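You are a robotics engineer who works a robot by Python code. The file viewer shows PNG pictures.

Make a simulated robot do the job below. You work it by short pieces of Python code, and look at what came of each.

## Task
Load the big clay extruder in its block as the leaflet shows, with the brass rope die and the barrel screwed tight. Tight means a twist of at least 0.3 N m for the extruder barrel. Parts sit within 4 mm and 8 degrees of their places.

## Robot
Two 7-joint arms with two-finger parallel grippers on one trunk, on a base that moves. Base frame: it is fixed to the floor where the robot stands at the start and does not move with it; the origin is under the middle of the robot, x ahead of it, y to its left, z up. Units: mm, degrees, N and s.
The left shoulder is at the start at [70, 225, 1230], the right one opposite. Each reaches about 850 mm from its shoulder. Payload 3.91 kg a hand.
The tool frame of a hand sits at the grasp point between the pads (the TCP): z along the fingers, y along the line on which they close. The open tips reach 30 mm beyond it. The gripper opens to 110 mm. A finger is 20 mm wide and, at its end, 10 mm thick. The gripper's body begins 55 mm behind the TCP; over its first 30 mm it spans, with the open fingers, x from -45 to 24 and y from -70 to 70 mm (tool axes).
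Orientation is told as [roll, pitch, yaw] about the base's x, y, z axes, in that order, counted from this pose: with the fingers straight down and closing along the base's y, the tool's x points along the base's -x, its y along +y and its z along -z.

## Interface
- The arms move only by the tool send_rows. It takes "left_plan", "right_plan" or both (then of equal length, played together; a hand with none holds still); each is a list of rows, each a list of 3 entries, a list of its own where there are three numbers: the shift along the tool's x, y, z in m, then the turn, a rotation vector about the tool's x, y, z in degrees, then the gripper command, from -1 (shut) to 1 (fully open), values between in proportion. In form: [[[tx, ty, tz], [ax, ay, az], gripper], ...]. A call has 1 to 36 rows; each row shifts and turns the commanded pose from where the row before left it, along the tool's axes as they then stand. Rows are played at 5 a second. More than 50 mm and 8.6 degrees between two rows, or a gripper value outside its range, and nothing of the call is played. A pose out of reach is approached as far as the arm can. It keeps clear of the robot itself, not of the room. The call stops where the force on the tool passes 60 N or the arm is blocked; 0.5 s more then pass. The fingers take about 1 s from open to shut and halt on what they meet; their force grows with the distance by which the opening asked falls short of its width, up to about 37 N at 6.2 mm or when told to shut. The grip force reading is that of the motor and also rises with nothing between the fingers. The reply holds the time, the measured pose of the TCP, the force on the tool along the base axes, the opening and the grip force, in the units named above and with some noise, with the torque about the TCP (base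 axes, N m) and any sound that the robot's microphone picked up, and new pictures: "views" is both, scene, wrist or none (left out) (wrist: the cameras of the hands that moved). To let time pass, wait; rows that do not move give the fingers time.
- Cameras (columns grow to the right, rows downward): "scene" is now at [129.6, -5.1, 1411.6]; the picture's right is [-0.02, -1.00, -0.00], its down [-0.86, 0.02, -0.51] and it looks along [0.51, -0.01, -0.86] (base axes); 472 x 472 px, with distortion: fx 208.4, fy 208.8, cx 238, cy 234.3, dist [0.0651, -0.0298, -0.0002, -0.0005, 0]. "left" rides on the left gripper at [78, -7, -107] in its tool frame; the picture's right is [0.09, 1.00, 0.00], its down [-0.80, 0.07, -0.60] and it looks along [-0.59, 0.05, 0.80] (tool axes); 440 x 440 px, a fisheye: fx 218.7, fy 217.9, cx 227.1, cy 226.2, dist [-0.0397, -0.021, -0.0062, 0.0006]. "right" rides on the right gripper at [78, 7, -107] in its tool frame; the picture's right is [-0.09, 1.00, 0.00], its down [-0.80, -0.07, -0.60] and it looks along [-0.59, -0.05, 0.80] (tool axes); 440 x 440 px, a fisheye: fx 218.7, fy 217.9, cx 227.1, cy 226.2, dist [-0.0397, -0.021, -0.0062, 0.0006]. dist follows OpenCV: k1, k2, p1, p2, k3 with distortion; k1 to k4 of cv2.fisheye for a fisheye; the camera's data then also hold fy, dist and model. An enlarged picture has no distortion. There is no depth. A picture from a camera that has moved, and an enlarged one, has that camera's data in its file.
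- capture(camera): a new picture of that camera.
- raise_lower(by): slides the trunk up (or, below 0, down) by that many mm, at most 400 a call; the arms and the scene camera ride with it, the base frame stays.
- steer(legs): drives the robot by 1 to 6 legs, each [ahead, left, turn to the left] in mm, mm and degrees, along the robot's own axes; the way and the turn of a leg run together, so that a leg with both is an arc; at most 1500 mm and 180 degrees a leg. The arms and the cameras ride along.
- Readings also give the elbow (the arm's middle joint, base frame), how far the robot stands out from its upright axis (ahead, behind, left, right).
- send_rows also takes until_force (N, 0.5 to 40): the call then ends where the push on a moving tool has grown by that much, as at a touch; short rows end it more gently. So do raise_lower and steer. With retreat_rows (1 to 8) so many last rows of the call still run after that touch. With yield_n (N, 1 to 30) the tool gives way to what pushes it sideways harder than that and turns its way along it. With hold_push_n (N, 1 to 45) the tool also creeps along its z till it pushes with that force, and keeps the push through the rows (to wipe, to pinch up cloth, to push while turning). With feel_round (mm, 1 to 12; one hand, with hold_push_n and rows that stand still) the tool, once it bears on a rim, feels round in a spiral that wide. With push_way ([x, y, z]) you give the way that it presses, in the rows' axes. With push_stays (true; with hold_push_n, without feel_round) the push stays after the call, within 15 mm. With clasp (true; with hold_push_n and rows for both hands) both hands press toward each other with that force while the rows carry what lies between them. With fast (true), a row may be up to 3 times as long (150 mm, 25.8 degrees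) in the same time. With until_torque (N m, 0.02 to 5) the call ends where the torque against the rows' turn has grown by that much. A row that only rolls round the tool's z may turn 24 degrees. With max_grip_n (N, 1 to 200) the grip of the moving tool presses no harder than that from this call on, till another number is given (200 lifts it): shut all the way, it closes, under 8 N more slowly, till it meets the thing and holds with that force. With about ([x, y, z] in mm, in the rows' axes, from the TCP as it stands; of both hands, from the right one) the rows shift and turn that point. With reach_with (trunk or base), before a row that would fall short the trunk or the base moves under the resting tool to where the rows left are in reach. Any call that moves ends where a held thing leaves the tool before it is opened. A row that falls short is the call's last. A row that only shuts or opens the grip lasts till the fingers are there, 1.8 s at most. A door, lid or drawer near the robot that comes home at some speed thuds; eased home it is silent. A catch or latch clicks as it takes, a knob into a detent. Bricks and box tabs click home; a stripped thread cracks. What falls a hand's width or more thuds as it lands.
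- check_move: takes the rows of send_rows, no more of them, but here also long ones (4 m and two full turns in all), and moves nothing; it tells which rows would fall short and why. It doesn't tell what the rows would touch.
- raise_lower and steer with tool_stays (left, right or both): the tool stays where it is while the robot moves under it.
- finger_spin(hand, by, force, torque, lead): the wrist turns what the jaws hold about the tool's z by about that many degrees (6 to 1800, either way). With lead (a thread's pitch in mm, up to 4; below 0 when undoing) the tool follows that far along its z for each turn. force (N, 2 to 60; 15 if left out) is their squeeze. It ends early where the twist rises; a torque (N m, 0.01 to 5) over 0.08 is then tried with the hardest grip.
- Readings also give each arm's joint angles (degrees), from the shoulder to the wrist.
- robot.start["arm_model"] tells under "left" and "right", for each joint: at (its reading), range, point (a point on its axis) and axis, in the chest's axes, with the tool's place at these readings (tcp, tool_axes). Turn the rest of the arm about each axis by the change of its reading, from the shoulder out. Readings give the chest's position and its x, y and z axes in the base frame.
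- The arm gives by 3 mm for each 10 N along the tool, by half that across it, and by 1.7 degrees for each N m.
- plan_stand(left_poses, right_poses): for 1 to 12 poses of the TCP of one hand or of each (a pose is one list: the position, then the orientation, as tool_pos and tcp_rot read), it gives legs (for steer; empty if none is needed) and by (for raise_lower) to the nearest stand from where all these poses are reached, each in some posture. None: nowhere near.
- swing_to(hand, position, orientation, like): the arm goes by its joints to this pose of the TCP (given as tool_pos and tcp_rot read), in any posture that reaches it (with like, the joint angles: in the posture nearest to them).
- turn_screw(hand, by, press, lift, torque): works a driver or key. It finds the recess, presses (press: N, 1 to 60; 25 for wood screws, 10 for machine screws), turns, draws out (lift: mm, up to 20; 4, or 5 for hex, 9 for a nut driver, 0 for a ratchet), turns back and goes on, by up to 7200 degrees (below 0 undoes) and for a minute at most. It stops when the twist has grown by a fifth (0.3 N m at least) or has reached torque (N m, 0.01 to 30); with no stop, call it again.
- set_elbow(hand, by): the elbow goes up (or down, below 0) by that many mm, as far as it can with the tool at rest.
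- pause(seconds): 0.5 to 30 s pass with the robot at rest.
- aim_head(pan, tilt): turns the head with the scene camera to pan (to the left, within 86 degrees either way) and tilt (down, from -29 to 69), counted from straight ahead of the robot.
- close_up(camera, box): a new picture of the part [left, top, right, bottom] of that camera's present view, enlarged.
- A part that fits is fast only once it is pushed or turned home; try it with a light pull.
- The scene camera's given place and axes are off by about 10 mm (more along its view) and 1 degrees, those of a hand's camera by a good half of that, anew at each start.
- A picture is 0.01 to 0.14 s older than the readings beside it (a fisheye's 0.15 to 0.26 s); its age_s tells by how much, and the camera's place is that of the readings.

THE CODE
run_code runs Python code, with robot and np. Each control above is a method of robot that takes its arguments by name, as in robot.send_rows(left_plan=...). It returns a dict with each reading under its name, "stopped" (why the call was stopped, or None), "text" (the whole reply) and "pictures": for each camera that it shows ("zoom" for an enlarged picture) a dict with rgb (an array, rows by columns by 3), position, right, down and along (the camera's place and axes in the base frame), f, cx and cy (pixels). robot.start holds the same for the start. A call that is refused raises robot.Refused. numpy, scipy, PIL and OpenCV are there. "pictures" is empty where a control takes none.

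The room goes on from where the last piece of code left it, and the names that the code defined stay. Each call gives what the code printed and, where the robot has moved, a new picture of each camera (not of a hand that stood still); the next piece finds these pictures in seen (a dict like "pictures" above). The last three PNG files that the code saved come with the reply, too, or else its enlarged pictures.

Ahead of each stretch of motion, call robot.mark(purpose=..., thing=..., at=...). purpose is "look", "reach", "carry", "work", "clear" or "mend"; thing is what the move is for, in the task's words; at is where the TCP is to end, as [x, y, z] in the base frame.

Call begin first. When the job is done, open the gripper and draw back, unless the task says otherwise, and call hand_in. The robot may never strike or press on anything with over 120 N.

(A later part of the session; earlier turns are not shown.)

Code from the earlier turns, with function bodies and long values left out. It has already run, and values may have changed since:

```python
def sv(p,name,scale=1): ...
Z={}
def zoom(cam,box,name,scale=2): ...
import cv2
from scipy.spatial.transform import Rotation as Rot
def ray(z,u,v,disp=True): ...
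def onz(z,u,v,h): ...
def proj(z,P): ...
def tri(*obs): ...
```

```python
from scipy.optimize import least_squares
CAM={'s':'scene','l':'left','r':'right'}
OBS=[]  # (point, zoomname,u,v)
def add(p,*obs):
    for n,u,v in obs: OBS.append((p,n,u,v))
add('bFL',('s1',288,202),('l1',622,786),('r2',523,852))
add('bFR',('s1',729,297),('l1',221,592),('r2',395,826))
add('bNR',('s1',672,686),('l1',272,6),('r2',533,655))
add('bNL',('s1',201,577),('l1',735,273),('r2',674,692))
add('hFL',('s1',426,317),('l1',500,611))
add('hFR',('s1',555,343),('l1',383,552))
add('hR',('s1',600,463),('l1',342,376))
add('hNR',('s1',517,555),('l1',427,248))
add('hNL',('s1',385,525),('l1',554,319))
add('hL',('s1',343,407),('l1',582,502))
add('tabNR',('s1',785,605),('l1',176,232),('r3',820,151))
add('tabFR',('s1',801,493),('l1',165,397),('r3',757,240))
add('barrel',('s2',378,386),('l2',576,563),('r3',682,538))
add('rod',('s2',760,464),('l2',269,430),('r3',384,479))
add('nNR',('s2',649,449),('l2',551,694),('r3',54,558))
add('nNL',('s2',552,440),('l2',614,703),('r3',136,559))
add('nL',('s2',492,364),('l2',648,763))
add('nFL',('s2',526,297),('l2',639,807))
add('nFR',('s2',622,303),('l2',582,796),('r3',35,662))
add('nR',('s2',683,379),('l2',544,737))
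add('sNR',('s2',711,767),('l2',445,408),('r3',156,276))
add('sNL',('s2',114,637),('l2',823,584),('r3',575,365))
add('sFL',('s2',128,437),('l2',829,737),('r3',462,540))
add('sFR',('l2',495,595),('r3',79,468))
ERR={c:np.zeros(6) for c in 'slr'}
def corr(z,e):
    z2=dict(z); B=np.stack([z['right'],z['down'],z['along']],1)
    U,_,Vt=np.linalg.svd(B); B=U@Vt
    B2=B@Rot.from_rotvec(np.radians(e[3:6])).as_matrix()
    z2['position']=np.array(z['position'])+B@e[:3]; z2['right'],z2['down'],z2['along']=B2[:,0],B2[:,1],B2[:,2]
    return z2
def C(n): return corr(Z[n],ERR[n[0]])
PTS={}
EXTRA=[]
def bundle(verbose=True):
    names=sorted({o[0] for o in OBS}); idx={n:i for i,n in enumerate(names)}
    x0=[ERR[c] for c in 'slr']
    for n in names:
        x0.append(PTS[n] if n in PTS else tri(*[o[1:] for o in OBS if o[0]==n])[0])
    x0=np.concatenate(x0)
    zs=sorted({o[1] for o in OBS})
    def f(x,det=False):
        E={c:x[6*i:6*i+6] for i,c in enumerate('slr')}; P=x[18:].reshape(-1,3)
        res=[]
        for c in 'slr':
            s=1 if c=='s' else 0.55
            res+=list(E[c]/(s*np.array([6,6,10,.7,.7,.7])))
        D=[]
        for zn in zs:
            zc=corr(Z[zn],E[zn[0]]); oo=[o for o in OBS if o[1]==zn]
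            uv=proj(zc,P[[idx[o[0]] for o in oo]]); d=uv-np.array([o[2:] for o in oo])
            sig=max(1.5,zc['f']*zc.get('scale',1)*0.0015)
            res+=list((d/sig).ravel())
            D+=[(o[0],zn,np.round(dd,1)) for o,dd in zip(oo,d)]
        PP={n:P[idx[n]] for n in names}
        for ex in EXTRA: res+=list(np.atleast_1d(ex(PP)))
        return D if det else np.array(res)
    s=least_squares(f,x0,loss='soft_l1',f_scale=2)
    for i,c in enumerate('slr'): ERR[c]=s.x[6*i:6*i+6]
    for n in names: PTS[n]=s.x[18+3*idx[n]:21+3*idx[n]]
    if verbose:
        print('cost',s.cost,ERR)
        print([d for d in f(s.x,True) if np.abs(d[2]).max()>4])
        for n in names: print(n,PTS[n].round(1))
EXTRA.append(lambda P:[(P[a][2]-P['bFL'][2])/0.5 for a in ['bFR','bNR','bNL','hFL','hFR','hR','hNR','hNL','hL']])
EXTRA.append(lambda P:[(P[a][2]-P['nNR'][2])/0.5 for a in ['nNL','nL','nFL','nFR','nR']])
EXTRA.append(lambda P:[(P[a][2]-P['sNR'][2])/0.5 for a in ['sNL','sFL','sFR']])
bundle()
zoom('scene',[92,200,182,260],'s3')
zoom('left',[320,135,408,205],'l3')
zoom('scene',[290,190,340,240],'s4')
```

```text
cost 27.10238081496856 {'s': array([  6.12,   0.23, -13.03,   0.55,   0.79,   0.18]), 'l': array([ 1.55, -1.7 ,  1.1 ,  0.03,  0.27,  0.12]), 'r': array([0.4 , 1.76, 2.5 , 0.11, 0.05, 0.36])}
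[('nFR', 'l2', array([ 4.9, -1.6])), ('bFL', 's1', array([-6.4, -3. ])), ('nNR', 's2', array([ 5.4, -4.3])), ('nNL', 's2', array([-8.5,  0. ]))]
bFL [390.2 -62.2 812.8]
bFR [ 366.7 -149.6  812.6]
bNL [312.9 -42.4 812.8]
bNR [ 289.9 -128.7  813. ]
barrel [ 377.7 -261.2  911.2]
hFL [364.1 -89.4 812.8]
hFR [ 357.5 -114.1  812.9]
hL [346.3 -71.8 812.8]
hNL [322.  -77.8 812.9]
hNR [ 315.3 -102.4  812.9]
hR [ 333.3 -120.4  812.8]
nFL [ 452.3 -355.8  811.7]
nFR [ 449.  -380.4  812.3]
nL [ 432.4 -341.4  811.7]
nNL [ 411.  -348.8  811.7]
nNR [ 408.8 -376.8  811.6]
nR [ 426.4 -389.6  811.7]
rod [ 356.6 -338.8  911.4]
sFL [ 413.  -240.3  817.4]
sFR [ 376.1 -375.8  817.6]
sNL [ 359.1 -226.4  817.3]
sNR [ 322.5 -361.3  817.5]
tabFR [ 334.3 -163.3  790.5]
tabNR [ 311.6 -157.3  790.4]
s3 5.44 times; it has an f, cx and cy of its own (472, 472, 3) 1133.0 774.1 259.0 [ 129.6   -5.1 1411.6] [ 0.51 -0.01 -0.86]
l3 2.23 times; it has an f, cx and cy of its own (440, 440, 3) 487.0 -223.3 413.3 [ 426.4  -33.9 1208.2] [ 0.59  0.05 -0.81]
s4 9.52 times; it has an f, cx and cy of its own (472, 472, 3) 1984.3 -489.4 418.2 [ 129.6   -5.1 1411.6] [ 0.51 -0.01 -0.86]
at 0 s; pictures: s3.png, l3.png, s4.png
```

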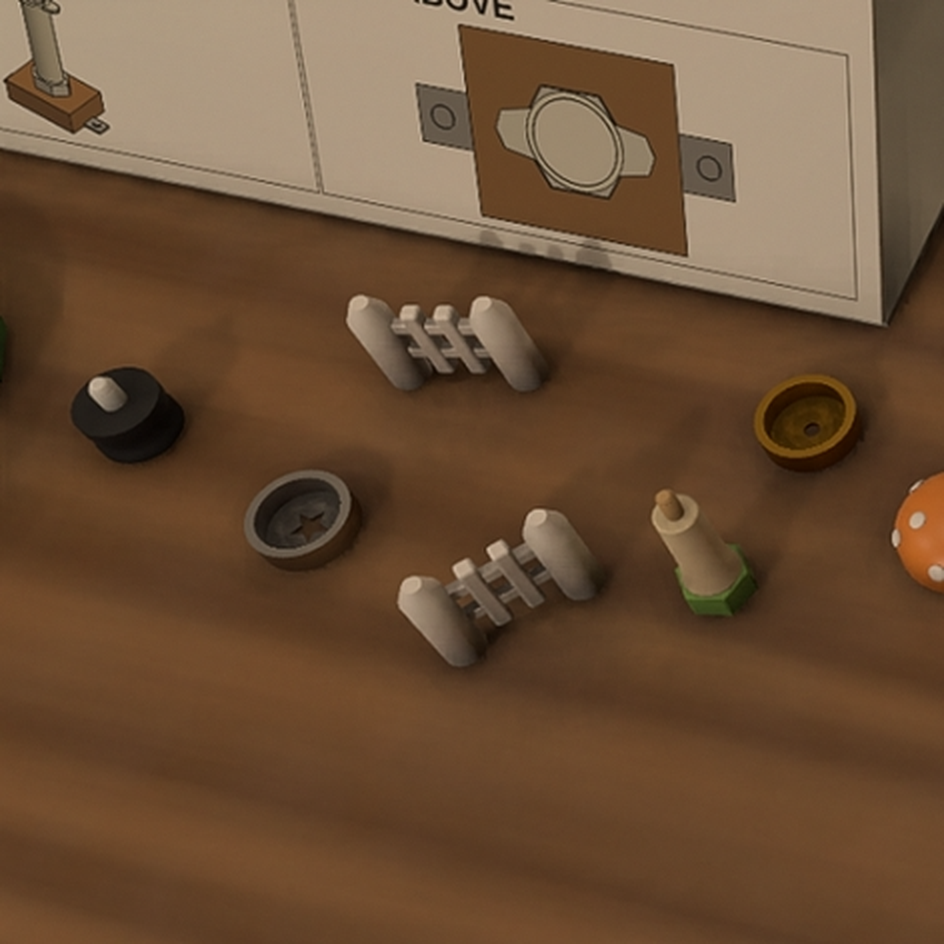

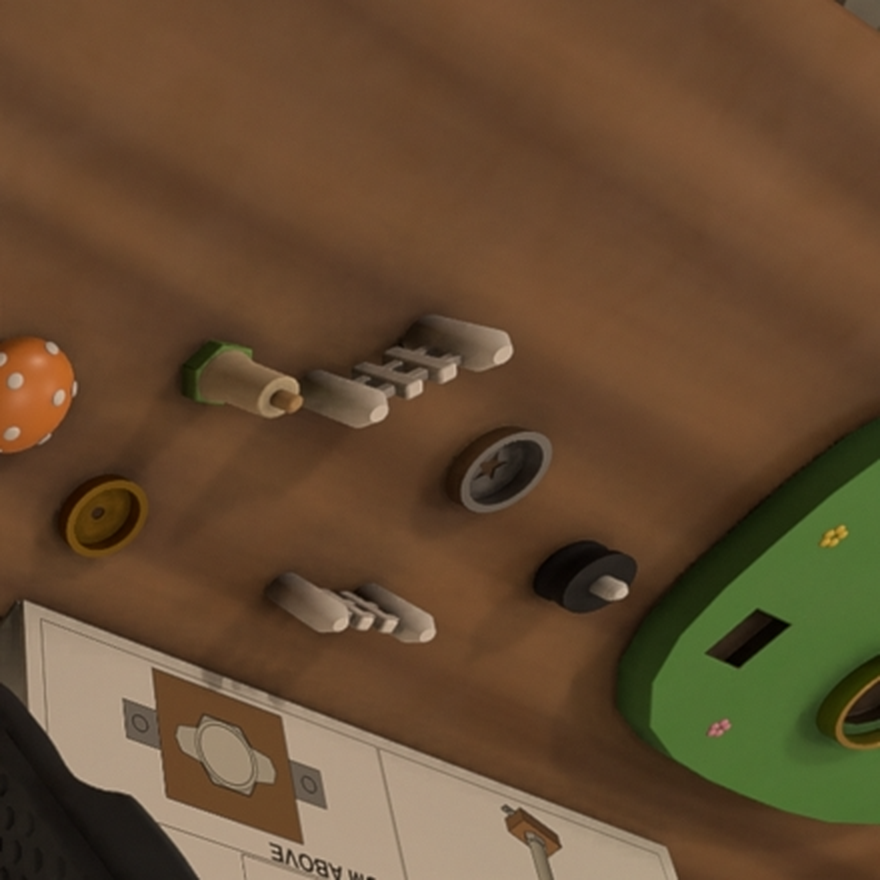

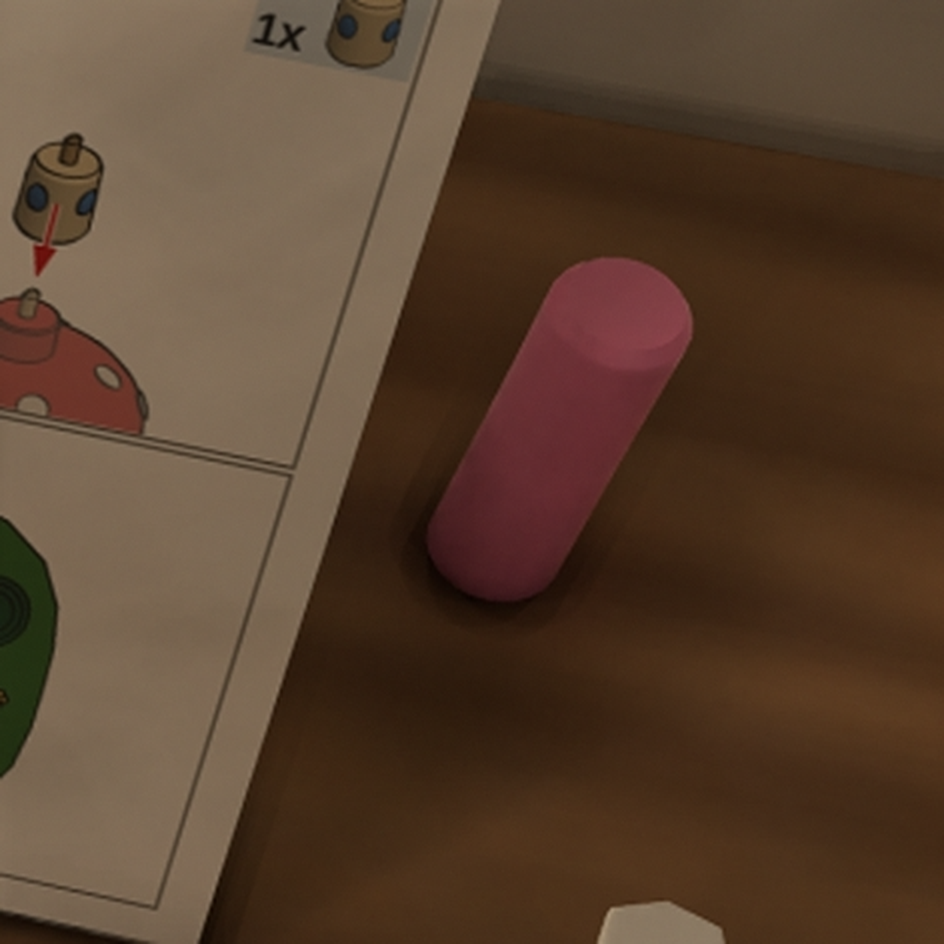

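```python
add('die',('s3',805,417),('l3',107,517))
add('diehole',('s3',811,428),('l3',97,513))
add('stud',('s3',100,385),('l3',621,590))
add('pist',('s3',116,403),('l3',602,579))
add('star',('s3',298,513),('l3',506,470))
add('f1',('s3',413,585),('l3',503,353))
add('f2',('s3',538,518),('l3',379,412))
add('f3',('s3',360,302),('l3',428,635))
add('f4',('s3',483,303),('l3',341,623))
add('stem',('s3',664,496),('l3',296,404))
add('leaf1R',('s3',887,324),('l3',22,601))
add('lfA',('s3',687,256),('l3',153,668))
add('lfB',('s3',674,66),('l3',168,798))
add('lfC',('s3',459,25),('l3',302,843))
add('lfD',('s3',482,216),('l3',282,714))
bundle()
zoom('scene',[180,115,345,250],'s5')
zoom('scene',[94,213,116,235],'s6')
zoom('scene',[92,172,122,208],'s7')
```

```text
cost 29.2953815234194 {'s': array([  6.24,   1.23, -14.  ,   0.62,   0.73,   0.14]), 'l': array([ 1.39, -1.38,  1.16,  0.06,  0.31,  0.18]), 'r': array([0.54, 1.73, 2.67, 0.13, 0.04, 0.33])}
[('nNL', 'l2', array([-3.1,  4.1])), ('nFR', 'l2', array([ 4.7, -1.5])), ('bFL', 's1', array([-5.8, -3.2])), ('nNR', 's2', array([ 5.4, -3.7])), ('nNL', 's2', array([-8.4,  0.4]))]
bFL [390.2 -61.9 812.2]
bFR [ 366.7 -149.4  812.1]
bNL [312.8 -42.1 812.1]
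bNR [ 289.7 -128.5  812.4]
barrel [ 377.7 -261.1  910.9]
die [543.2 216.8 796.2]
diehole [544.5 217.2 787.3]
f1 [464.8 314.6 827.2]
f2 [487.7 282.2 826.8]
f3 [570.8 355.2 827.7]
f4 [568.9 315.1 827.8]
hFL [364.1 -89.1 812.2]
hFR [ 357.4 -113.8  812.3]
hL [346.2 -71.5 812.2]
hNL [321.9 -77.5 812.3]
hNR [ 315.2 -102.1  812.3]
hR [ 333.2 -120.1  812.2]
leaf1R [584.2 196.6 792.4]
lfA [607.6 264.7 801.5]
lfB [640.2 255.6 861.1]
lfC [660.9 330.1 858.5]
lfD [625.9 337.5 801.7]
nFL [ 452.3 -355.6  811.4]
nFR [ 449.  -380.3  812. ]
nL [ 432.5 -341.2  811.4]
nNL [ 411.  -348.7  811.3]
nNR [ 408.8 -376.7  811.3]
nR [ 426.4 -389.4  811.4]
pist [548.2 438.1 805. ]
rod [ 356.6 -338.7  911.1]
sFL [ 413.  -240.1  817. ]
sFR [ 376.  -375.7  817.2]
sNL [ 359.  -226.2  816.9]
sNR [ 322.5 -361.3  817.1]
star [509.8 373.9 796.3]
stem [485.3 238.8 841.8]
stud [549.1 438.7 814.4]
tabFR [ 334.2 -163.1  790. ]
tabNR [ 311.5 -157.1  789.9]
s5 2.89 times; it has an f, cx and cy of its own (472, 472, 3) 602.6 166.7 382.3 [ 129.6   -5.1 1411.6] [ 0.51 -0.01 -0.86]
s6 13.36 times; it has an f, cx and cy of its own (472, 472, 3) 2783.4 1974.0 370.5 [ 129.6   -5.1 1411.6] [ 0.51 -0.01 -0.86]
s7 13.36 times; it has an f, cx and cy of its own (472, 472, 3) 2783.4 1945.3 813.1 [ 129.6   -5.1 1411.6] [ 0.51 -0.01 -0.86]
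at 0 s; pictures: s5.png, s6.png, s7.png
```

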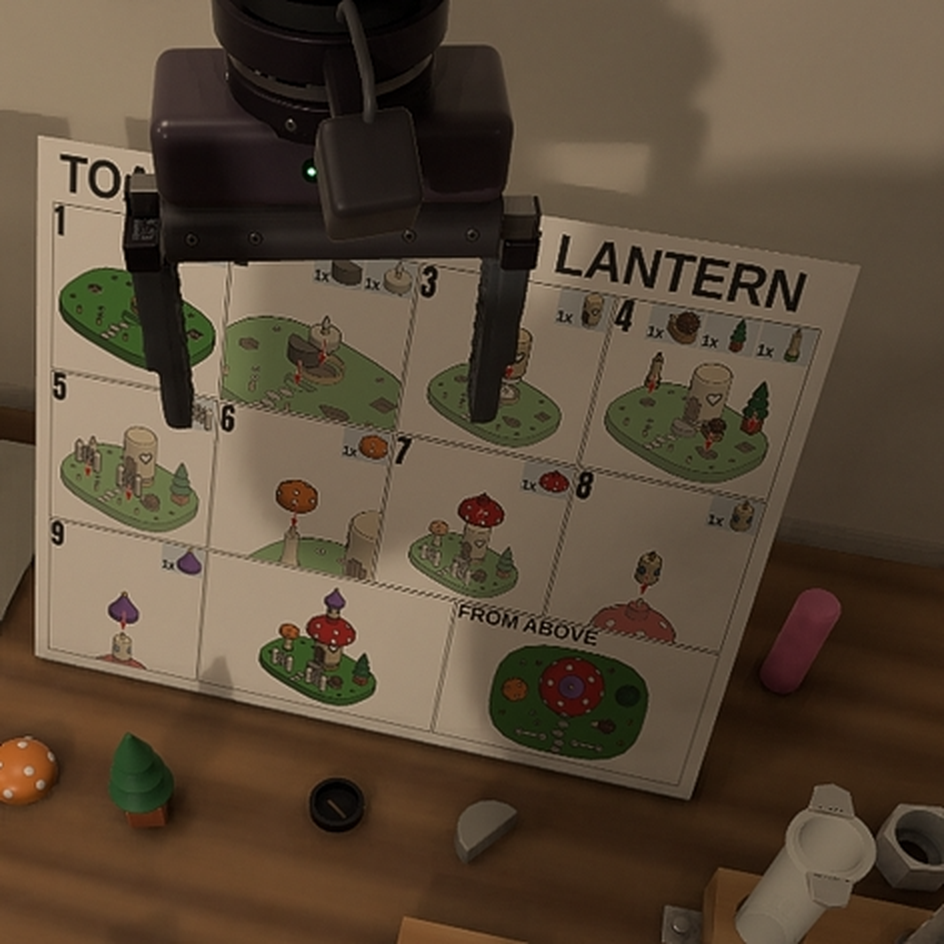

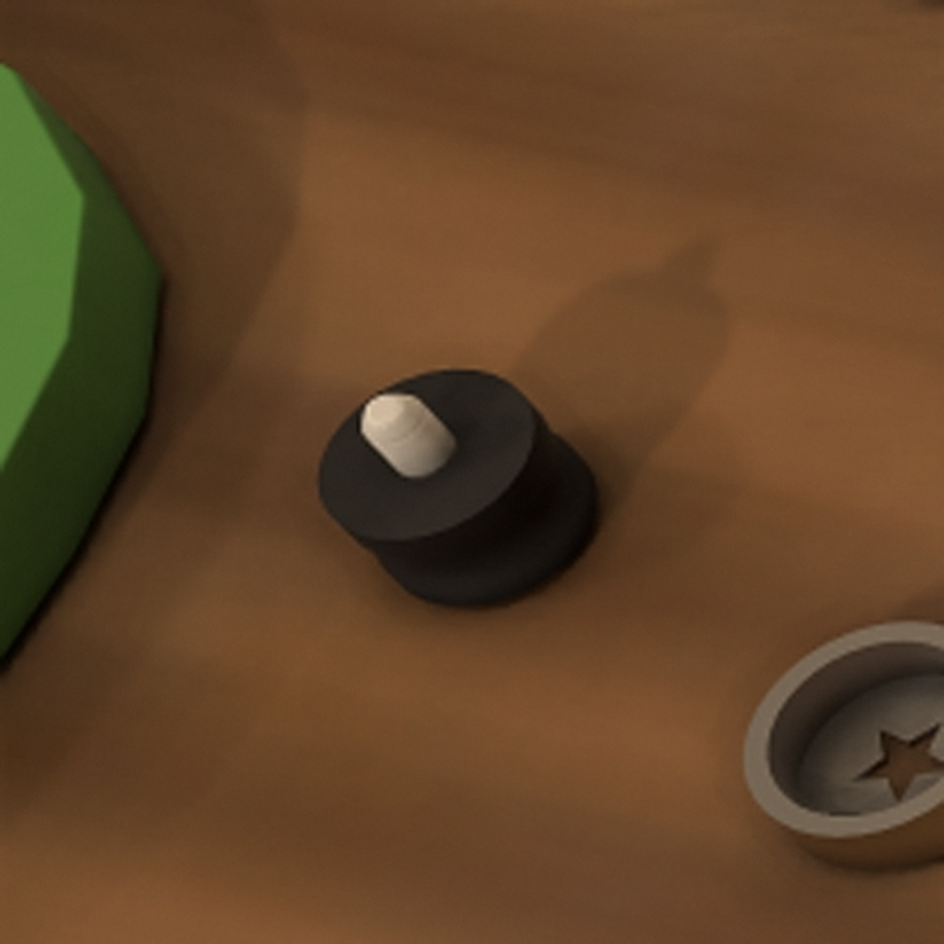

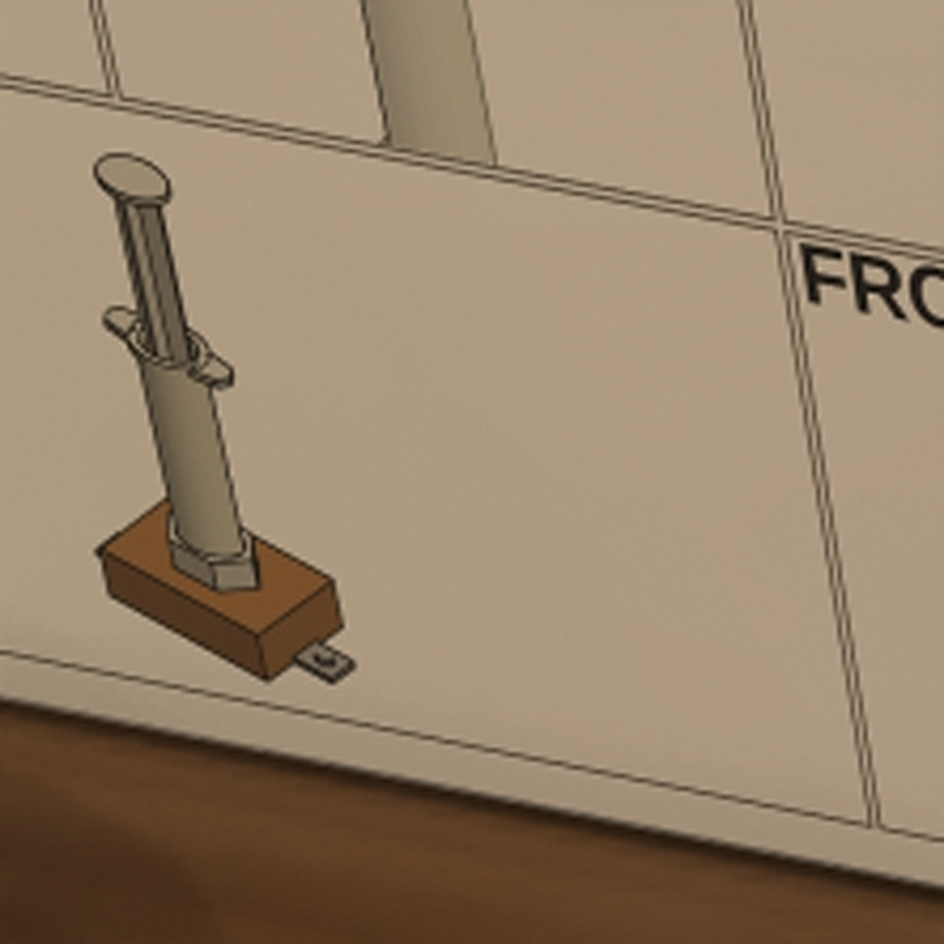

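```python
def under(n,u,v,P):
    o,d=ray(C(n),u,v); t=((P[:2]-o[:2])@d[:2])/(d[:2]@d[:2]); return o+t*d
print('table',under('s1',654,723,PTS['bNR']),under('s1',198,613,PTS['bNL']),under('s2',660,803,PTS['sNR']),under('s2',83,679,PTS['sNL']),under('r2',477,661,PTS['bNR']),under('r3',122,266,PTS['sNR']))
print('nut bottom',under('s2',606,487,PTS['nNR']),under('s2',516,481,PTS['nNL']))
print('pocket floor',under('s1',425,340,PTS['hFL']),under('s1',545,365,PTS['hFR']),under('l1',437,280,PTS['hNR']),under('l1',360,399,PTS['hR']))
T=784
cb=onz(C('s4'),494,545,T+2); print('clay base',cb, under('s4',620,304,cb))
print('clay w',onz(C('s4'),428,535,T+4),onz(C('s4'),560,565,T+4))
lb=onz(C('s5'),690,798,T); la=onz(C('s5'),36,656,T); print('leaf',lb,la)
e=(lb-la)/np.linalg.norm(lb-la); nb=np.array([-e[1],e[0],0]); print(e,nb)
up=nb*np.sin(np.radians(30))+np.array([0,0,np.cos(np.radians(30))]); n=np.cross(e,up)
for uv in [(860,265),(36,135)]:
    o,d=ray(C('s5'),*uv); p=o+d*((lb-o)@n)/(d@n); print('top',p,(p-lb)@e)
tcp=np.array(robot.start['left_tool_pos'])
print(proj(C('s5'),[tcp+[sx,sy,-30] for sy in (55,65,-55,-65) for sx in (-10,10)]))
print('barrel flange', onz(C('s2'),276,378,910),onz(C('s2'),476,395,910),'bore',onz(C('s2'),306,375,911),onz(C('s2'),449,395,911))
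print('wings',onz(C('s2'),380,252,913),onz(C('s2'),367,524,913),onz(C('r3'),797,391,913),onz(C('r3'),577,665,913))
print('rod',onz(C('s2'),672,445,911),onz(C('s2'),850,485,911))
print('die',onz(C('s3'),754,424,796),onz(C('s3'),857,412,796))
print('piston',onz(C('s6'),319,485,805),onz(C('s6'),535,425,805))
print('nut bore',onz(C('s2'),517,358,811.5),onz(C('s2'),660,385,811.5))
```

```text
table [ 289.47 -128.84  787.91] [312.79 -41.95 790.28] [ 322.15 -361.45  790.57] [ 358.87 -226.35  788.62] [ 290.87 -128.5   787.47] [ 322.52 -361.27  790.41]
nut bottom [ 409.59 -376.11  784.72] [ 409.58 -349.9   790.02]
pocket floor [363.92 -89.66 800.3 ] [ 357.74 -113.14  800.82] [ 315.49 -102.61  799.4 ] [ 332.86 -119.78  798.5 ]
clay base [ 562.58 -319.37  786.  ] [ 563.42 -318.16  860.19]
clay w [ 563.92 -305.94  788.  ] [ 556.11 -330.27  788.  ]
leaf [ 475.45 -244.45  784.  ] [593.02 163.71 784.  ]
[-0.28 -0.96  0.  ] [ 0.96 -0.28  0.  ]
top [ 622.41 -285.38 1048.23] -1.3434770735135815
top [ 739.66  124.13 1047.04] -427.3127611287559
[[204.62 429.18]
 [205.76 394.88]
 [180.02 429.6 ]
 [181.66 395.27]
 [473.71 424.63]
 [469.35 390.59]
 [498.04 424.22]
 [493.18 390.2 ]]
barrel flange [ 380.82 -240.09  910.  ] [ 375.5  -282.57  910.  ] bore [ 380.86 -246.34  911.  ] [ 375.17 -276.19  911.  ]
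wings [ 409.91 -268.98  913.  ] [ 344.64 -250.12  913.  ] [ 344.48 -255.17  913.  ] [ 409.81 -273.14  913.  ]
rod [ 361.95 -320.93  911.  ] [ 351.56 -355.99  911.  ]
die [541.01 233.36 796.  ] [544.88 200.06 796.  ]
piston [544.77 451.76 805.  ] [553.69 426.03 805.  ]
nut bore [ 434.7  -348.22  811.5 ] [ 425.85 -383.2   811.5 ]
at 0 s; pictures: none, as the robot has not moved
```

```python
from scipy.spatial.transform import Slerp
R0=np.diag([-1.,1,-1])
def RM(rpy): return Rot.from_euler('xyz',rpy,degrees=True).as_matrix()@R0
def RPY(R): return Rot.from_matrix(R@R0).as_euler('xyz',degrees=True)
ST=dict(robot.start)
CMD={h:[np.array(ST[h+'_tool_pos'],float),RM(ST[h+'_tcp_rot']),1.0] for h in('left','right')}
def G(mm): return float(np.clip(mm/55-1,-1,1))
def path(h,wps,v=40,w=7.5,blend=40,n=None,start=None,ease=2.0):
    """wps: (pos, rpy or R or None, grip or None). returns list of (p,R,g) rows"""
    p0,Ra,g0=start or CMD[h]
    P=[np.array(p0,float)];Rs=[Ra];Gs=[g0]
    for p,r,g in wps:
        P.append(np.array(p,float)); Rs.append(Rs[-1] if r is None else (np.array(r) if np.ndim(r)==2 else RM(r))); Gs.append(Gs[-1] if g is None else g)
    P=np.array(P); L=[0]
    for i in range(1,len(P)):
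        L.append(L[-1]+max(np.linalg.norm(P[i]-P[i-1])/v,np.degrees(Rot.from_matrix(Rs[i-1].T@Rs[i]).magnitude())/w,1e-3))
    L=np.array(L); sl=Slerp(L,Rot.from_matrix(np.array(Rs)))
    def pos(s):
        q=np.array([np.interp(s,L,P[:,k]) for k in range(3)])
        for i in range(1,len(P)-1):
            b=min(blend/v,(L[i]-L[i-1])*0.5,(L[i+1]-L[i])*0.5)
            if b>0 and abs(s-L[i])<b:
                A=np.array([np.interp(L[i]-b,L,P[:,k]) for k in range(3)]);B=np.array([np.interp(L[i]+b,L,P[:,k]) for k in range(3)])
                t=(s-L[i]+b)/(2*b); q=(1-t)**2*A+2*t*(1-t)*P[i]+t*t*B
        return q
    N=n or max(2,int(np.ceil(L[-1]+ease)))
    ta=min(ease,N/2) if n is None else min(max(ease,0.01),N/2,max(N-L[-1],0.01))
    vm=L[-1]/(N-ta); out=[]
    for k in range(1,N+1):
        s=0.5*vm*k*k/ta if k<ta else (L[-1]-0.5*vm*(N-k)**2/ta if k>N-ta else vm*(k-ta/2))
        s=min(max(s,0),L[-1]); out.append((pos(s),sl(s).as_matrix(),float(np.interp(s,L,Gs))))
    return out
def rows(h,poses,start=None):
    p,R,_=start or CMD[h]; out=[]
    for q,Q,g in poses:
        out.append([[float(x) for x in R.T@(q-p)/1000],[float(x) for x in np.degrees(Rot.from_matrix(R.T@Q).as_rotvec())],float(g)]); p,R=q,Q
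    return out
def show(r,hs=('left','right')):
    print('t',r.get('time'),'stopped',r['stopped'])
    for h in hs:
        print(h,'pos',r[h+'_tool_pos'],'rot',r[h+'_tcp_rot'],'F',r[h+'_force'],'T',r[h+'_torque'],'open',r[h+'_opening'],'gf',r[h+'_grip_force'],'q',r[h+'_joint angles'],'| cmd',CMD[h][0].round(1),RPY(CMD[h][1]).round(1))
    ex=[l for l in r['text'].split('\n') if not l.startswith(('left_','right_','time','trunk travel','robot x','stands out','chest','head pan'))]
    if ex: print('\n'.join(ex))
def sync(r,h):
    CMD[h][0]=np.array(r[h+'_tool_pos'],float); CMD[h][1]=RM(r[h+'_tcp_rot'])
def go(left=None,right=None,quiet=False,**kw):
    global ST
    pl={h:p for h,p in(('left',left),('right',right)) if p is not None}
    n=max(len(p) for p in pl.values())
    for h in pl: pl[h]=list(pl[h])+[pl[h][-1]]*(n-len(pl[h]))
    r=robot.send_rows(**{h+'_plan':rows(h,p) for h,p in pl.items()},**kw); ST=r
    for h,p in pl.items():
        CMD[h]=[p[-1][0].copy(),p[-1][1].copy(),p[-1][2]]
        if r['stopped'] or 'hold_push_n' in kw or 'yield_n' in kw: sync(r,h)
    if not quiet: show(r,list(pl))
    return r
def chk(left=None,right=None,start={}):
    pl={h:p for h,p in(('left',left),('right',right)) if p is not None}
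    n=max(len(p) for p in pl.values())
    for h in pl: pl[h]=list(pl[h])+[pl[h][-1]]*(n-len(pl[h]))
    r=robot.check_move(**{h+'_plan':rows(h,p) for h,p in pl.items()}); print(r['text'])
def PO(p,r,g=0): return (np.array(p,float),RM(r),g)
print('cap',tri(('s3',945,535),('l3',20,392)), onz(C('s3'),892,540,795),onz(C('l3'),77,388,795),onz(C('l3'),15,452,795),onz(C('l3'),35,336,795))
chk(left=[PO([543,217,950],[0,0,0]),PO([543,217,823],[0,0,0]),PO([543,217,900],[0,0,0]),PO([340,-96,900],[0,0,0]),PO([340,-96,850],[0,0,0])])
chk(left=[PO([543,217,950],[0,0,-15]),PO([543,217,823],[0,0,-15]),PO([543,217,900],[0,0,-15]),PO([340,-96,900],[0,0,-15]),PO([340,-96,850],[0,0,-15])])
chk(right=[PO([430,-365,980],[0,0,23]),PO([430,-365,832],[0,0,23]),PO([430,-365,980],[0,0,23]),PO([340,-96,980],[0,0,15]),PO([340,-96,845],[0,0,15])])
```

```text
cap (array([509.9, 184.1, 753.4]), [6.3, 6.3]) [495.81 183.04 795.  ] [494.98 183.87 795.  ] [520.9  168.44 795.  ] [478.41 160.19 795.  ]
left hand would fall short: row 1, 2, 3, 4 (row 1: joint 3, 7 at its end (1 is at the shoulder); short by 220.0 mm and 0.0 degrees; another posture of the arm reaches the last pose; with reach_with the robot looks for a place from which the rows are in reach)
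left hand would fall short: row 1, 2, 3, 4 (row 1: joint 3, 7 at its end (1 is at the shoulder); short by 238.0 mm and 12.0 degrees; another posture of the arm reaches the last pose; with reach_with the robot looks for a place from which the rows are in reach)
right hand would fall short: row 4, 5 (row 4: joint 1, 2 at its end (1 is at the shoulder); short by 5.0 mm and 0.0 degrees; another posture of the arm reaches the last pose; with reach_with the robot looks for a place from which the rows are in reach)
at 0 s; pictures: scene
```

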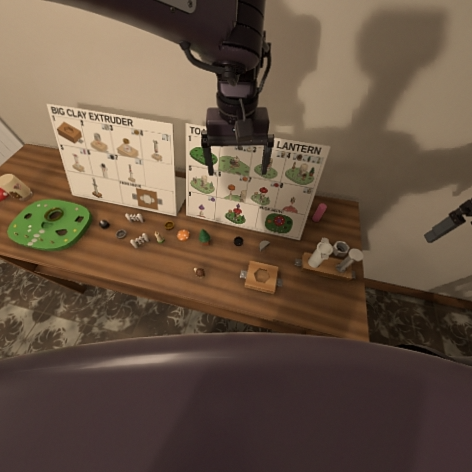

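```python
AM=robot.start['arm_model']
def chest(st=None):
    st=st or ST; return np.array(st['chest position'],float),np.array(st['chest axes'],float).T
def fk(h,q,full=False,dz=0,cp=None):
    m=AM[h]; R=np.eye(3); t=np.zeros(3); pts=[];axs=[]
    for i in range(7):
        a=np.array(m['axis'][i]); a=a/np.linalg.norm(a); p=np.array(m['point'][i])
        pts.append(R@p+t); axs.append(R@a)
        Ri=Rot.from_rotvec(a*np.radians(q[i]-m['at'][i])).as_matrix()
        t=R@(p-Ri@p)+t; R=R@Ri
    c,A=chest(); c=(c if cp is None else np.array(cp))+[0,0,dz]
    P=A@(R@np.array(m['tcp'])+t)+c; Q=A@R@np.array(m['tool_axes']).T
    if full: return P,Q,[A@p+c for p in pts],[A@a for a in axs]
    return P,Q
for h in('left','right'): 
    P,Q=fk(h,ST[h+'_joint angles']); print(P,RPY(Q))
def ik(h,p,R,q0,dz=0,wm=0.3,cp=None):
    rg=np.array(AM[h]['range']); mid=rg.mean(1); half=(rg[:,1]-rg[:,0])/2
    def f(q):
        P,Q=fk(h,q,dz=dz,cp=cp)
        return np.r_[P-p,np.degrees(Rot.from_matrix(R.T@Q).as_rotvec())*3,wm*((q-mid)/half)**3]
    s=least_squares(f,np.clip(q0,rg[:,0]+.1,rg[:,1]-.1),bounds=(rg[:,0],rg[:,1]),max_nfev=60)
    return s.x,np.linalg.norm(s.fun[:6])
def iks(h,p,r,n=14,dz=0,cp=None):
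    rg=np.array(AM[h]['range']); rng=np.random.default_rng(0); out=[]
    for i in range(n):
        q,e=ik(h,np.array(p,float),RM(r),rng.uniform(rg[:,0],rg[:,1]),dz,cp=cp)
        if e<1 and not any(np.abs(q-o).max()<25 for o in out): out.append(q)
    for q in out: print(h,p,r,q.round(0),'elbow',fk(h,q,True,dz,cp)[2][3].round(0))
    return out
iks('left',[543,217,823],[0,0,0]); iks('left',[340,-96,850],[0,0,0]); iks('left',[548,438,830],[0,0,0]); iks('left',[340,-96,980],[0,0,0])
iks('right',[430,-365,832],[0,0,23]); iks('right',[340,-96,845],[0,0,15]); iks('right',[340,-96,940],[0,0,15]); iks('right',[340,-96,1080],[0,0,15])
```

```text
[ 499.1   -23.93 1103.01] [-0.16 -0.09 -0.02]
[ 349.4  -499.51 1035.17] [-0.06 -0.1  -0.07]
left [543, 217, 823] [0, 0, 0] [  89.   31. -118.   75.  -62.    6.  135.] elbow [ 335.  367. 1216.]
left [543, 217, 823] [0, 0, 0] [ 104.  -23.  147.   80.   40.   20. -150.] elbow [ 346.  119. 1280.]
left [543, 217, 823] [0, 0, 0] [  23.   -6.   13.   80.  -43. -105.   33.] elbow [203. 201. 961.]
left [543, 217, 823] [0, 0, 0] [ 71.  34. -85.  70. -78. -12. 124.] elbow [ 315.  379. 1146.]
left [340, -96, 850] [0, 0, 0] [  96.  -10. -117.   93.  -61.    4. -167.] elbow [ 362.  155. 1250.]
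left [340, -96, 850] [0, 0, 0] [   4.  -11.  -45.   99.  -14. -110.   59.] elbow [105. 156. 939.]
left [548, 438, 830] [0, 0, 0] [  88.    0.  119.   58.   64.   13. -152.] elbow [ 370.  244. 1211.]
left [548, 438, 830] [0, 0, 0] [  29.   11.   27.   69.  -23. -100.   -6.] elbow [226. 292. 981.]
left [548, 438, 830] [0, 0, 0] [  32.   15.    7.   63.   52. -100.  -66.] elbow [240. 304. 994.]
left [548, 438, 830] [0, 0, 0] [ 78.  49. -97.  55. -72.   3.  96.] elbow [ 276.  440. 1182.]
left [340, -96, 980] [0, 0, 0] [ 121.   -8. -113.  103.  -56.   24. -158.] elbow [ 326.  166. 1375.]
right [430, -365, 832] [0, 0, 23] [-60. 132.  17. 102. -37.  10. 113.] elbow [ 259. -442. 1315.]
right [430, -365, 832] [0, 0, 23] [  81.   68. -104.   98.  -68.   -6.   96.] elbow [ 199. -494. 1204.]
right [430, -365, 832] [0, 0, 23] [   2.   11.    9.  103.   32. -109.  -64.] elbow [ 100. -282.  936.]
right [430, -365, 832] [0, 0, 23] [ 61.  68. -78.  96. -76. -12.  93.] elbow [ 186. -495. 1169.]
right [430, -365, 832] [0, 0, 23] [102. -16. 133. 101.  50.   5. 165.] elbow [ 359. -156. 1279.]
right [340, -96, 845] [0, 0, 15] [  90.   30. -116.  118.  -67.  -12.  161.] elbow [ 339. -359. 1222.]
right [340, -96, 940] [0, 0, 15] [ 110.   31. -116.  128.  -68.    4.  169.] elbow [ 325. -361. 1311.]
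right [340, -96, 1080] [0, 0, 15] [ 135.   33. -111.  130.  -70.   31.  171.] elbow [ 260. -373. 1408.]
right [340, -96, 1080] [0, 0, 15] [-44. 147.  68. 130. -69.  32. 171.] elbow [ 258. -372. 1412.]
at 0 s; pictures: none, as the robot has not moved
```

```python
def simswing(h,p,r,like):
    q0=np.array(ST[h+'_joint angles']); q1,e=ik(h,np.array(p,float),RM(r),np.array(like,float),wm=0.02)
    print(q1.round(0),e)
    for t in np.linspace(0,1,9):
        P,Q,pts,_=fk(h,q0+(q1-q0)*t,True); print(round(t,2),P.round(0),RPY(Q).round(0),'elbow',pts[3].round(0))
    return q1
qR=simswing('right',[425,-372,985],[0,0,23],[95,68,-104,105,-68,-6,96])
qL=simswing('left',[520,217,960],[0,0,5],[105,35,-118,85,-62,15,135])
# posture continuity for barrel etc.
q=qR
for p,r in [([430,-365,832],23),([430,-365,980],23),([340,-96,980],15),([340,-96,845],15),([378,-261,925],-15),([378,-261,1050],-15),([340,-96,1050],-15),([357,-339,1080],15),([340,-96,1100],15)]:
    q,e=ik('right',np.array(p,float),RM([0,0,r]),q); print(p,r,q.round(0),round(e,2))
```

```text
[ 130.   69. -135.  109.  -79.   11.  102.] 0.0002719483081683211
0.0 [ 349. -500. 1035.] [-0. -0. -0.] elbow [  64. -497. 1356.]
0.12 [ 337. -494. 1007.] [ 6. -1. -4.] elbow [  44. -510. 1320.]
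0.25 [ 339. -471.  979.] [12. -2. -4.] elbow [  41. -519. 1283.]
0.38 [ 350. -436.  957.] [16. -2. -1.] elbow [  54. -523. 1251.]
0.5 [ 367. -399.  945.] [18. -2.  3.] elbow [  78. -525. 1231.]
0.62 [ 384. -368.  942.] [18. -3.  9.] elbow [ 108. -522. 1226.]
0.75 [ 400. -350.  948.] [15. -3. 15.] elbow [ 137. -517. 1236.]
0.88 [ 414. -351.  962.] [ 8. -2. 20.] elbow [ 160. -509. 1261.]
1.0 [ 425. -372.  985.] [-0.  0. 23.] elbow [ 172. -499. 1297.]
[ 111.   37. -123.   92.  -70.   16.  149.] 2.734467298880419e-05
0.0 [ 499.  -24. 1103.] [-0. -0. -0.] elbow [ 263.  178. 1455.]
0.12 [ 511.   -7. 1092.] [-3.  2. 45.] elbow [ 280.  206. 1444.]
0.25 [ 522.   14. 1078.] [-1.  5. 91.] elbow [ 294.  234. 1430.]
0.38 [ 531.   40. 1063.] [  3.   5. 137.] elbow [ 305.  261. 1414.]
0.5 [ 537.   69. 1045.] [   6.    2. -177.] elbow [ 313.  289. 1395.]
0.62 [ 540.  102. 1025.] [   6.   -3. -132.] elbow [ 317.  316. 1375.]
0.75 [ 538.  137. 1004.] [  2.  -5. -86.] elbow [ 318.  343. 1354.]
0.88 [532. 176. 982.] [ -1.  -3. -40.] elbow [ 314.  368. 1333.]
1.0 [520. 217. 960.] [0. 0. 5.] elbow [ 307.  392. 1311.]
[430, -365, 832] 23 [  88.   67. -113.   98.  -65.   -4.   98.] 0.0
[430, -365, 980] 23 [ 122.   69. -126.  108.  -81.    9.  103.] 0.0
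[340, -96, 980] 15 [ 115.   32. -112.  130.  -70.   11.  170.] 0.01
[340, -96, 845] 15 [  89.   31. -115.  118.  -68.  -12.  160.] 0.0
[378, -261, 925] -15 [ 107.   64. -118.  123.  -75.   -1.  163.] 0.0
[378, -261, 1050] -15 [ 139.   60. -129.  127.  -81.   21.  166.] 0.0
[340, -96, 1050] -15 [111.  42. -96. 122. -84.  25. 172.] 58.23
[357, -339, 1080] 15 [ 159.   63. -147.  125.  -84.   25.  123.] 21.77
[340, -96, 1100] 15 [ 138.   33. -110.  130.  -70.   35.  170.] 0.0
at 0 s; pictures: none, as the robot has not moved
```

```python
for dz in (0,70,140):
    print('dz',dz)
    q=np.array([95,68,-104,105,-68,-6,96.])
    for p,r in [([430,-365,832],[0,0,23]),([430,-365,980],[0,0,23]),([340,-96,950],[0,0,25]),([340,-96,845],[0,0,15]),([378,-261,925],[0,0,-15]),([378,-261,1000],[0,0,-15]),([340,-96,1000],[0,0,165]),([560,-318,870],[0,0,75]),([357,-339,925],[0,0,30]),([357,-339,1000],[0,0,30]),([340,-96,1090],[0,0,30])]:
        q[6]=np.clip(q[6],-100,100) if r[2]<100 else 0
        q,e=ik('right',np.array(p,float),RM(r),q,dz=dz); print('  R',p,r,q.round(0),round(e,2))
    q=np.array([89,31,-118,75,-62,6,135.])
    for p,r in [([543,217,823],[0,0,5]),([340,-96,860],[0,0,-45]),([548,438,830],[0,0,0]),([340,-96,980],[0,0,-45])]:
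        q,e=ik('left',np.array(p,float),RM(r),q,dz=dz); print('  L',p,r,q.round(0),round(e,2))
```

```text
dz 0
  R [430, -365, 832] [0, 0, 23] [  81.   68. -104.   98.  -68.   -6.   96.] 0.0
  R [430, -365, 980] [0, 0, 23] [ 122.   69. -126.  108.  -81.    9.  103.] 0.0
  R [340, -96, 950] [0, 0, 25] [ 111.   31. -115.  128.  -69.    6.  159.] 0.0
  R [340, -96, 845] [0, 0, 15] [  83.   33. -108.  117.  -73.  -15.  158.] 0.0
  R [378, -261, 925] [0, 0, -15] [ 107.   64. -118.  123.  -75.   -1.  163.] 0.0
  R [378, -261, 1000] [0, 0, -15] [ 127.   62. -125.  127.  -79.   12.  166.] 0.0
  R [340, -96, 1000] [0, 0, 165] [ 124.   31. -117.  131.  -65.   17.   22.] 0.0
  R [560, -318, 870] [0, 0, 75] [  94.   41. -118.   71.  -67.   11.   47.] 0.0
  R [357, -339, 925] [0, 0, 30] [  99.   81. -109.  123.  -81.   -4.  102.] 0.0
  R [357, -339, 1000] [0, 0, 30] [ 146.   76. -144.  127.  -84.   10.  105.] 0.0
  R [340, -96, 1090] [0, 0, 30] [ 137.   33. -111.  130.  -69.   34.  156.] 0.0
  L [543, 217, 823] [0, 0, 5] [  84.   33. -108.   73.  -68.    1.  136.] 0.0
  L [340, -96, 860] [0, 0, -45] [  92.   -8. -112.   93.  -68.    1.  145.] 0.0
  L [548, 438, 830] [0, 0, 0] [  86.   48. -113.   58.  -66.   11.  102.] 0.0
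  L [340, -96, 980] [0, 0, -45] [ 112.   -5. -106.  102.  -68.   18.  152.] 0.01
dz 70
  R [430, -365, 832] [0, 0, 23] [ 64.  63. -94.  89. -62. -11.  90.] 0.0
  R [430, -365, 980] [0, 0, 23] [  99.   71. -112.  104.  -77.   -0.  100.] 0.01
  R [340, -96, 950] [0, 0, 25] [  97.   30. -116.  122.  -67.   -6.  154.] 0.0
  R [340, -96, 845] [0, 0, 15] [  69.   32. -104.  108.  -70.  -25.  148.] 0.01
  R [378, -261, 925] [0, 0, -15] [ 77.  64. -97. 116. -75. -14. 156.] 0.01
  R [378, -261, 1000] [0, 0, -15] [ 108.   64. -118.  124.  -75.   -0.  163.] 0.0
  R [340, -96, 1000] [0, 0, 165] [ 109.   30. -117.  127.  -66.    3.   19.] 0.01
  R [560, -318, 870] [0, 0, 75] [  83.   38. -113.   63.  -63.    7.   42.] 0.0
  R [357, -339, 925] [0, 0, 30] [ 78.  78. -99. 117. -72. -12.  97.] 0.0
  R [357, -339, 1000] [0, 0, 30] [ 101.   81. -109.  123.  -82.   -3.  102.] 0.0
  R [340, -96, 1090] [0, 0, 30] [ 124.   32. -112.  131.  -69.   19.  156.] 0.0
  L [543, 217, 823] [0, 0, 5] [  74.   29. -107.   63.  -62.   -2.  131.] 0.01
  L [340, -96, 860] [0, 0, -45] [  74.   -6. -108.   83.  -72.  -14.  134.] 0.01
  L [548, 438, 830] [0, 0, 0] [  72.   42. -102.   44.  -63.    8.   95.] 0.0
  L [340, -96, 980] [0, 0, -45] [ 100.   -7. -109.   97.  -69.    7.  149.] 0.0
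dz 140
  R [430, -365, 832] [0, 0, 23] [ 54.  56. -91.  77. -55. -12.  84.] 0.0
  R [430, -365, 980] [0, 0, 23] [ 79.  68. -99.  98. -71.  -7.  96.] 0.0
  R [340, -96, 950] [0, 0, 25] [  80.   31. -111.  113.  -68.  -18.  145.] 0.0
  R [340, -96, 845] [0, 0, 15] [ 52.  32. -95.  96. -66. -34. 133.] 0.0
  R [378, -261, 925] [0, 0, -15] [ 50.  60. -76. 107. -74. -25. 146.] 0.01
  R [378, -261, 1000] [0, 0, -15] [  84.   63. -104.  117.  -73.  -11.  157.] 0.0
  R [340, -96, 1000] [0, 0, 165] [  90.   31. -112.  120.  -70.  -11.   11.] 0.01
  R [560, -318, 870] [0, 0, 75] [  71.   32. -106.   49.  -59.    4.   35.] 0.0
  R [357, -339, 925] [0, 0, 30] [ 60.  73. -92. 108. -63. -17.  91.] 0.0
  R [357, -339, 1000] [0, 0, 30] [  79.   78. -100.  117.  -73.  -11.   98.] 0.0
  R [340, -96, 1090] [0, 0, 30] [ 111.   31. -115.  128.  -69.    6.  154.] 0.01
  L [543, 217, 823] [0, 0, 5] [  66.   22. -108.   48.  -56.   -0.  125.] 0.01
  L [340, -96, 860] [0, 0, -45] [  58.   -5. -101.   70.  -71.  -27.  119.] 0.0
  L [548, 438, 830] [0, 0, 0] [  64.   29. -114.   23.  -52.   21.   97.] 0.0
  L [340, -96, 980] [0, 0, -45] [  83.   -6. -107.   89.  -73.   -7.  140.] 0.01
at 0 s; pictures: none, as the robot has not moved
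```

```python
def simswing(h,p,r,like,dz=0):
    q0=np.array(ST[h+'_joint angles']); q1,e=ik(h,np.array(p,float),RM(r),np.array(like,float),wm=0.02,dz=dz)
    print(q1.round(0),e)
    for t in np.linspace(0,1,9):
        P,Q,pts,_=fk(h,q0+(q1-q0)*t,True,dz=dz); print(round(t,2),P.round(0),RPY(Q).round(0),'elbow',pts[3].round(0),'tips',(P+Q@[0,65,30]).round(0),(P+Q@[0,-65,30]).round(0))
    return q1
qR=simswing('right',[430,-368,985],[0,0,23],[99,71,-112,104,-77,0,100],70)
```

```text
[ 101.   71. -113.  104.  -77.    0.  100.] 0.00011747847698296203
0.0 [ 349. -500. 1105.] [-0. -0. -0.] elbow [  64. -497. 1426.] tips [ 350. -435. 1075.] [ 349. -565. 1075.]
0.12 [ 340. -500. 1076.] [ 4. -1. -3.] elbow [  50. -509. 1393.] tips [ 344. -433. 1050.] [ 337. -563. 1041.]
0.25 [ 339. -486. 1045.] [ 8. -1. -4.] elbow [  47. -518. 1360.] tips [ 344. -418. 1024.] [ 336. -547. 1006.]
0.38 [ 347. -462. 1017.] [11. -1. -2.] elbow [  57. -523. 1329.] tips [ 350. -393.  999.] [ 346. -521.  975.]
0.5 [ 360. -433.  995.] [13. -1.  1.] elbow [  75. -525. 1306.] tips [ 359. -363.  980.] [ 363. -490.  952.]
0.62 [ 377. -405.  981.] [13. -1.  6.] elbow [ 101. -523. 1291.] tips [ 369. -335.  966.] [ 384. -461.  938.]
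0.75 [ 394. -381.  975.] [11. -1. 12.] elbow [ 130. -518. 1288.] tips [ 380. -313.  957.] [ 407. -438.  933.]
0.88 [ 412. -368.  976.] [ 6. -1. 18.] elbow [ 160. -511. 1295.] tips [ 392. -303.  953.] [ 431. -426.  939.]
1.0 [ 430. -368.  985.] [-0.  0. 23.] elbow [ 186. -501. 1314.] tips [ 405. -308.  955.] [ 455. -428.  955.]
at 0 s; pictures: none, as the robot has not moved
```

```python
robot.mark(purpose="reach",thing="hex nut (die cap)",at=[430,-365,833])
r=robot.raise_lower(by=70); ST=r
for h in('left','right'): sync(r,h)
show(r); print(r['chest position'])
r=robot.swing_to(hand='right',position=[430,-367,985],orientation=[0,0,23],like=[float(x) for x in qR]); ST=r
CMD['right'][0]=np.array([430,-367,985.]);CMD['right'][1]=RM([0,0,23]); show(r); print(r['chest position'],r['robot x, y, heading'])
```

```text
t 1.4 stopped None
left pos [503.5, -28.7, 1170.8] rot [0.0, 0.1, 0.0] F [0.4, -0.4, -0.4] T [0.02, -0.01, -0.02] open 110.0 gf 0.0 q [142.2, -6.9, -138.2, 86.6, -35.5, 54.3, -172.0] | cmd [ 503.5  -28.7 1170.8] [0.  0.1 0. ]
right pos [353.3, -503.7, 1100.1] rot [0.2, 0.1, 0.0] F [-0.7, 0.8, 0.9] T [-0.01, -0.01, -0.03] open 110.3 gf 0.1 q [11.4, 115.8, -19.7, 108.6, -74.9, 21.7, 104.5] | cmd [ 353.3 -503.7 1100.1] [0.2 0.1 0. ]
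[5.1, -3.6, 1299.7]
t 5.8 stopped None
left pos [503.0, -27.3, 1171.9] rot [0.0, 0.1, 0.0] F [0.8, 0.2, 0.5] T [-0.01, 0.0, -0.01] open 110.0 gf 0.0 q [142.1, -6.7, -137.7, 86.6, -36.3, 54.3, -172.4] | cmd [ 503.5  -28.7 1170.8] [0.  0.1 0. ]
right pos [429.1, -367.2, 984.8] rot [0.2, 0.1, 22.7] F [-0.5, 0.4, 0.2] T [0.0, 0.01, 0.02] open 110.3 gf 0.0 q [104.9, 70.7, -117.2, 106.1, -76.1, 1.0, 101.5] | cmd [ 430. -367.  985.] [ 0.  0. 23.]
[4.6, -3.4, 1298.5] [-1.9, -0.3, -0.3]
at 6 s; pictures: scene, right, left
```

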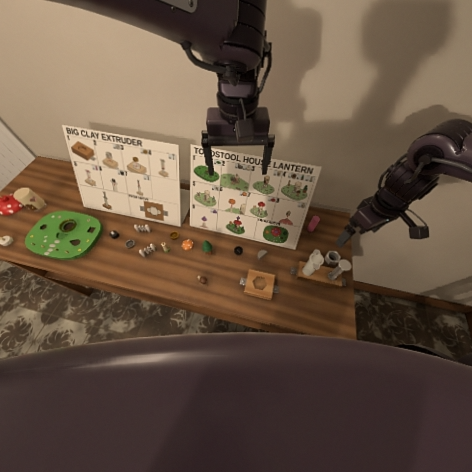

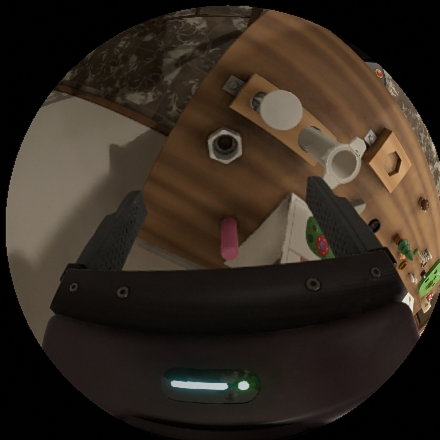

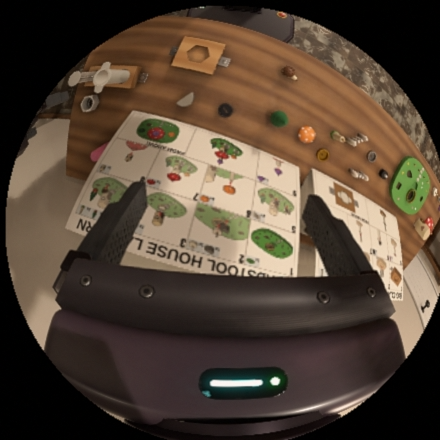

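```python
zoom('right',[200,120,252,172],'r4')
zoom('right',[215,68,370,190],'r5')
zoom('right',[362,125,412,195],'r6')
```

```text
r4 7.03 times; it has an f, cx and cy of its own (440, 440, 3) 1536.4 228.4 830.6 [ 355.4 -390.4 1093.2] [ 0.57  0.18 -0.8 ]
r5 1.59 times; it has an f, cx and cy of its own (440, 440, 3) 347.6 24.4 479.8 [ 355.4 -390.4 1093.2] [ 0.57  0.18 -0.8 ]
r6 2.62 times; it has an f, cx and cy of its own (440, 440, 3) 572.7 -421.0 505.2 [ 355.4 -390.4 1093.2] [ 0.57  0.18 -0.8 ]
at 6 s; pictures: r4.png, r5.png, r6.png
```

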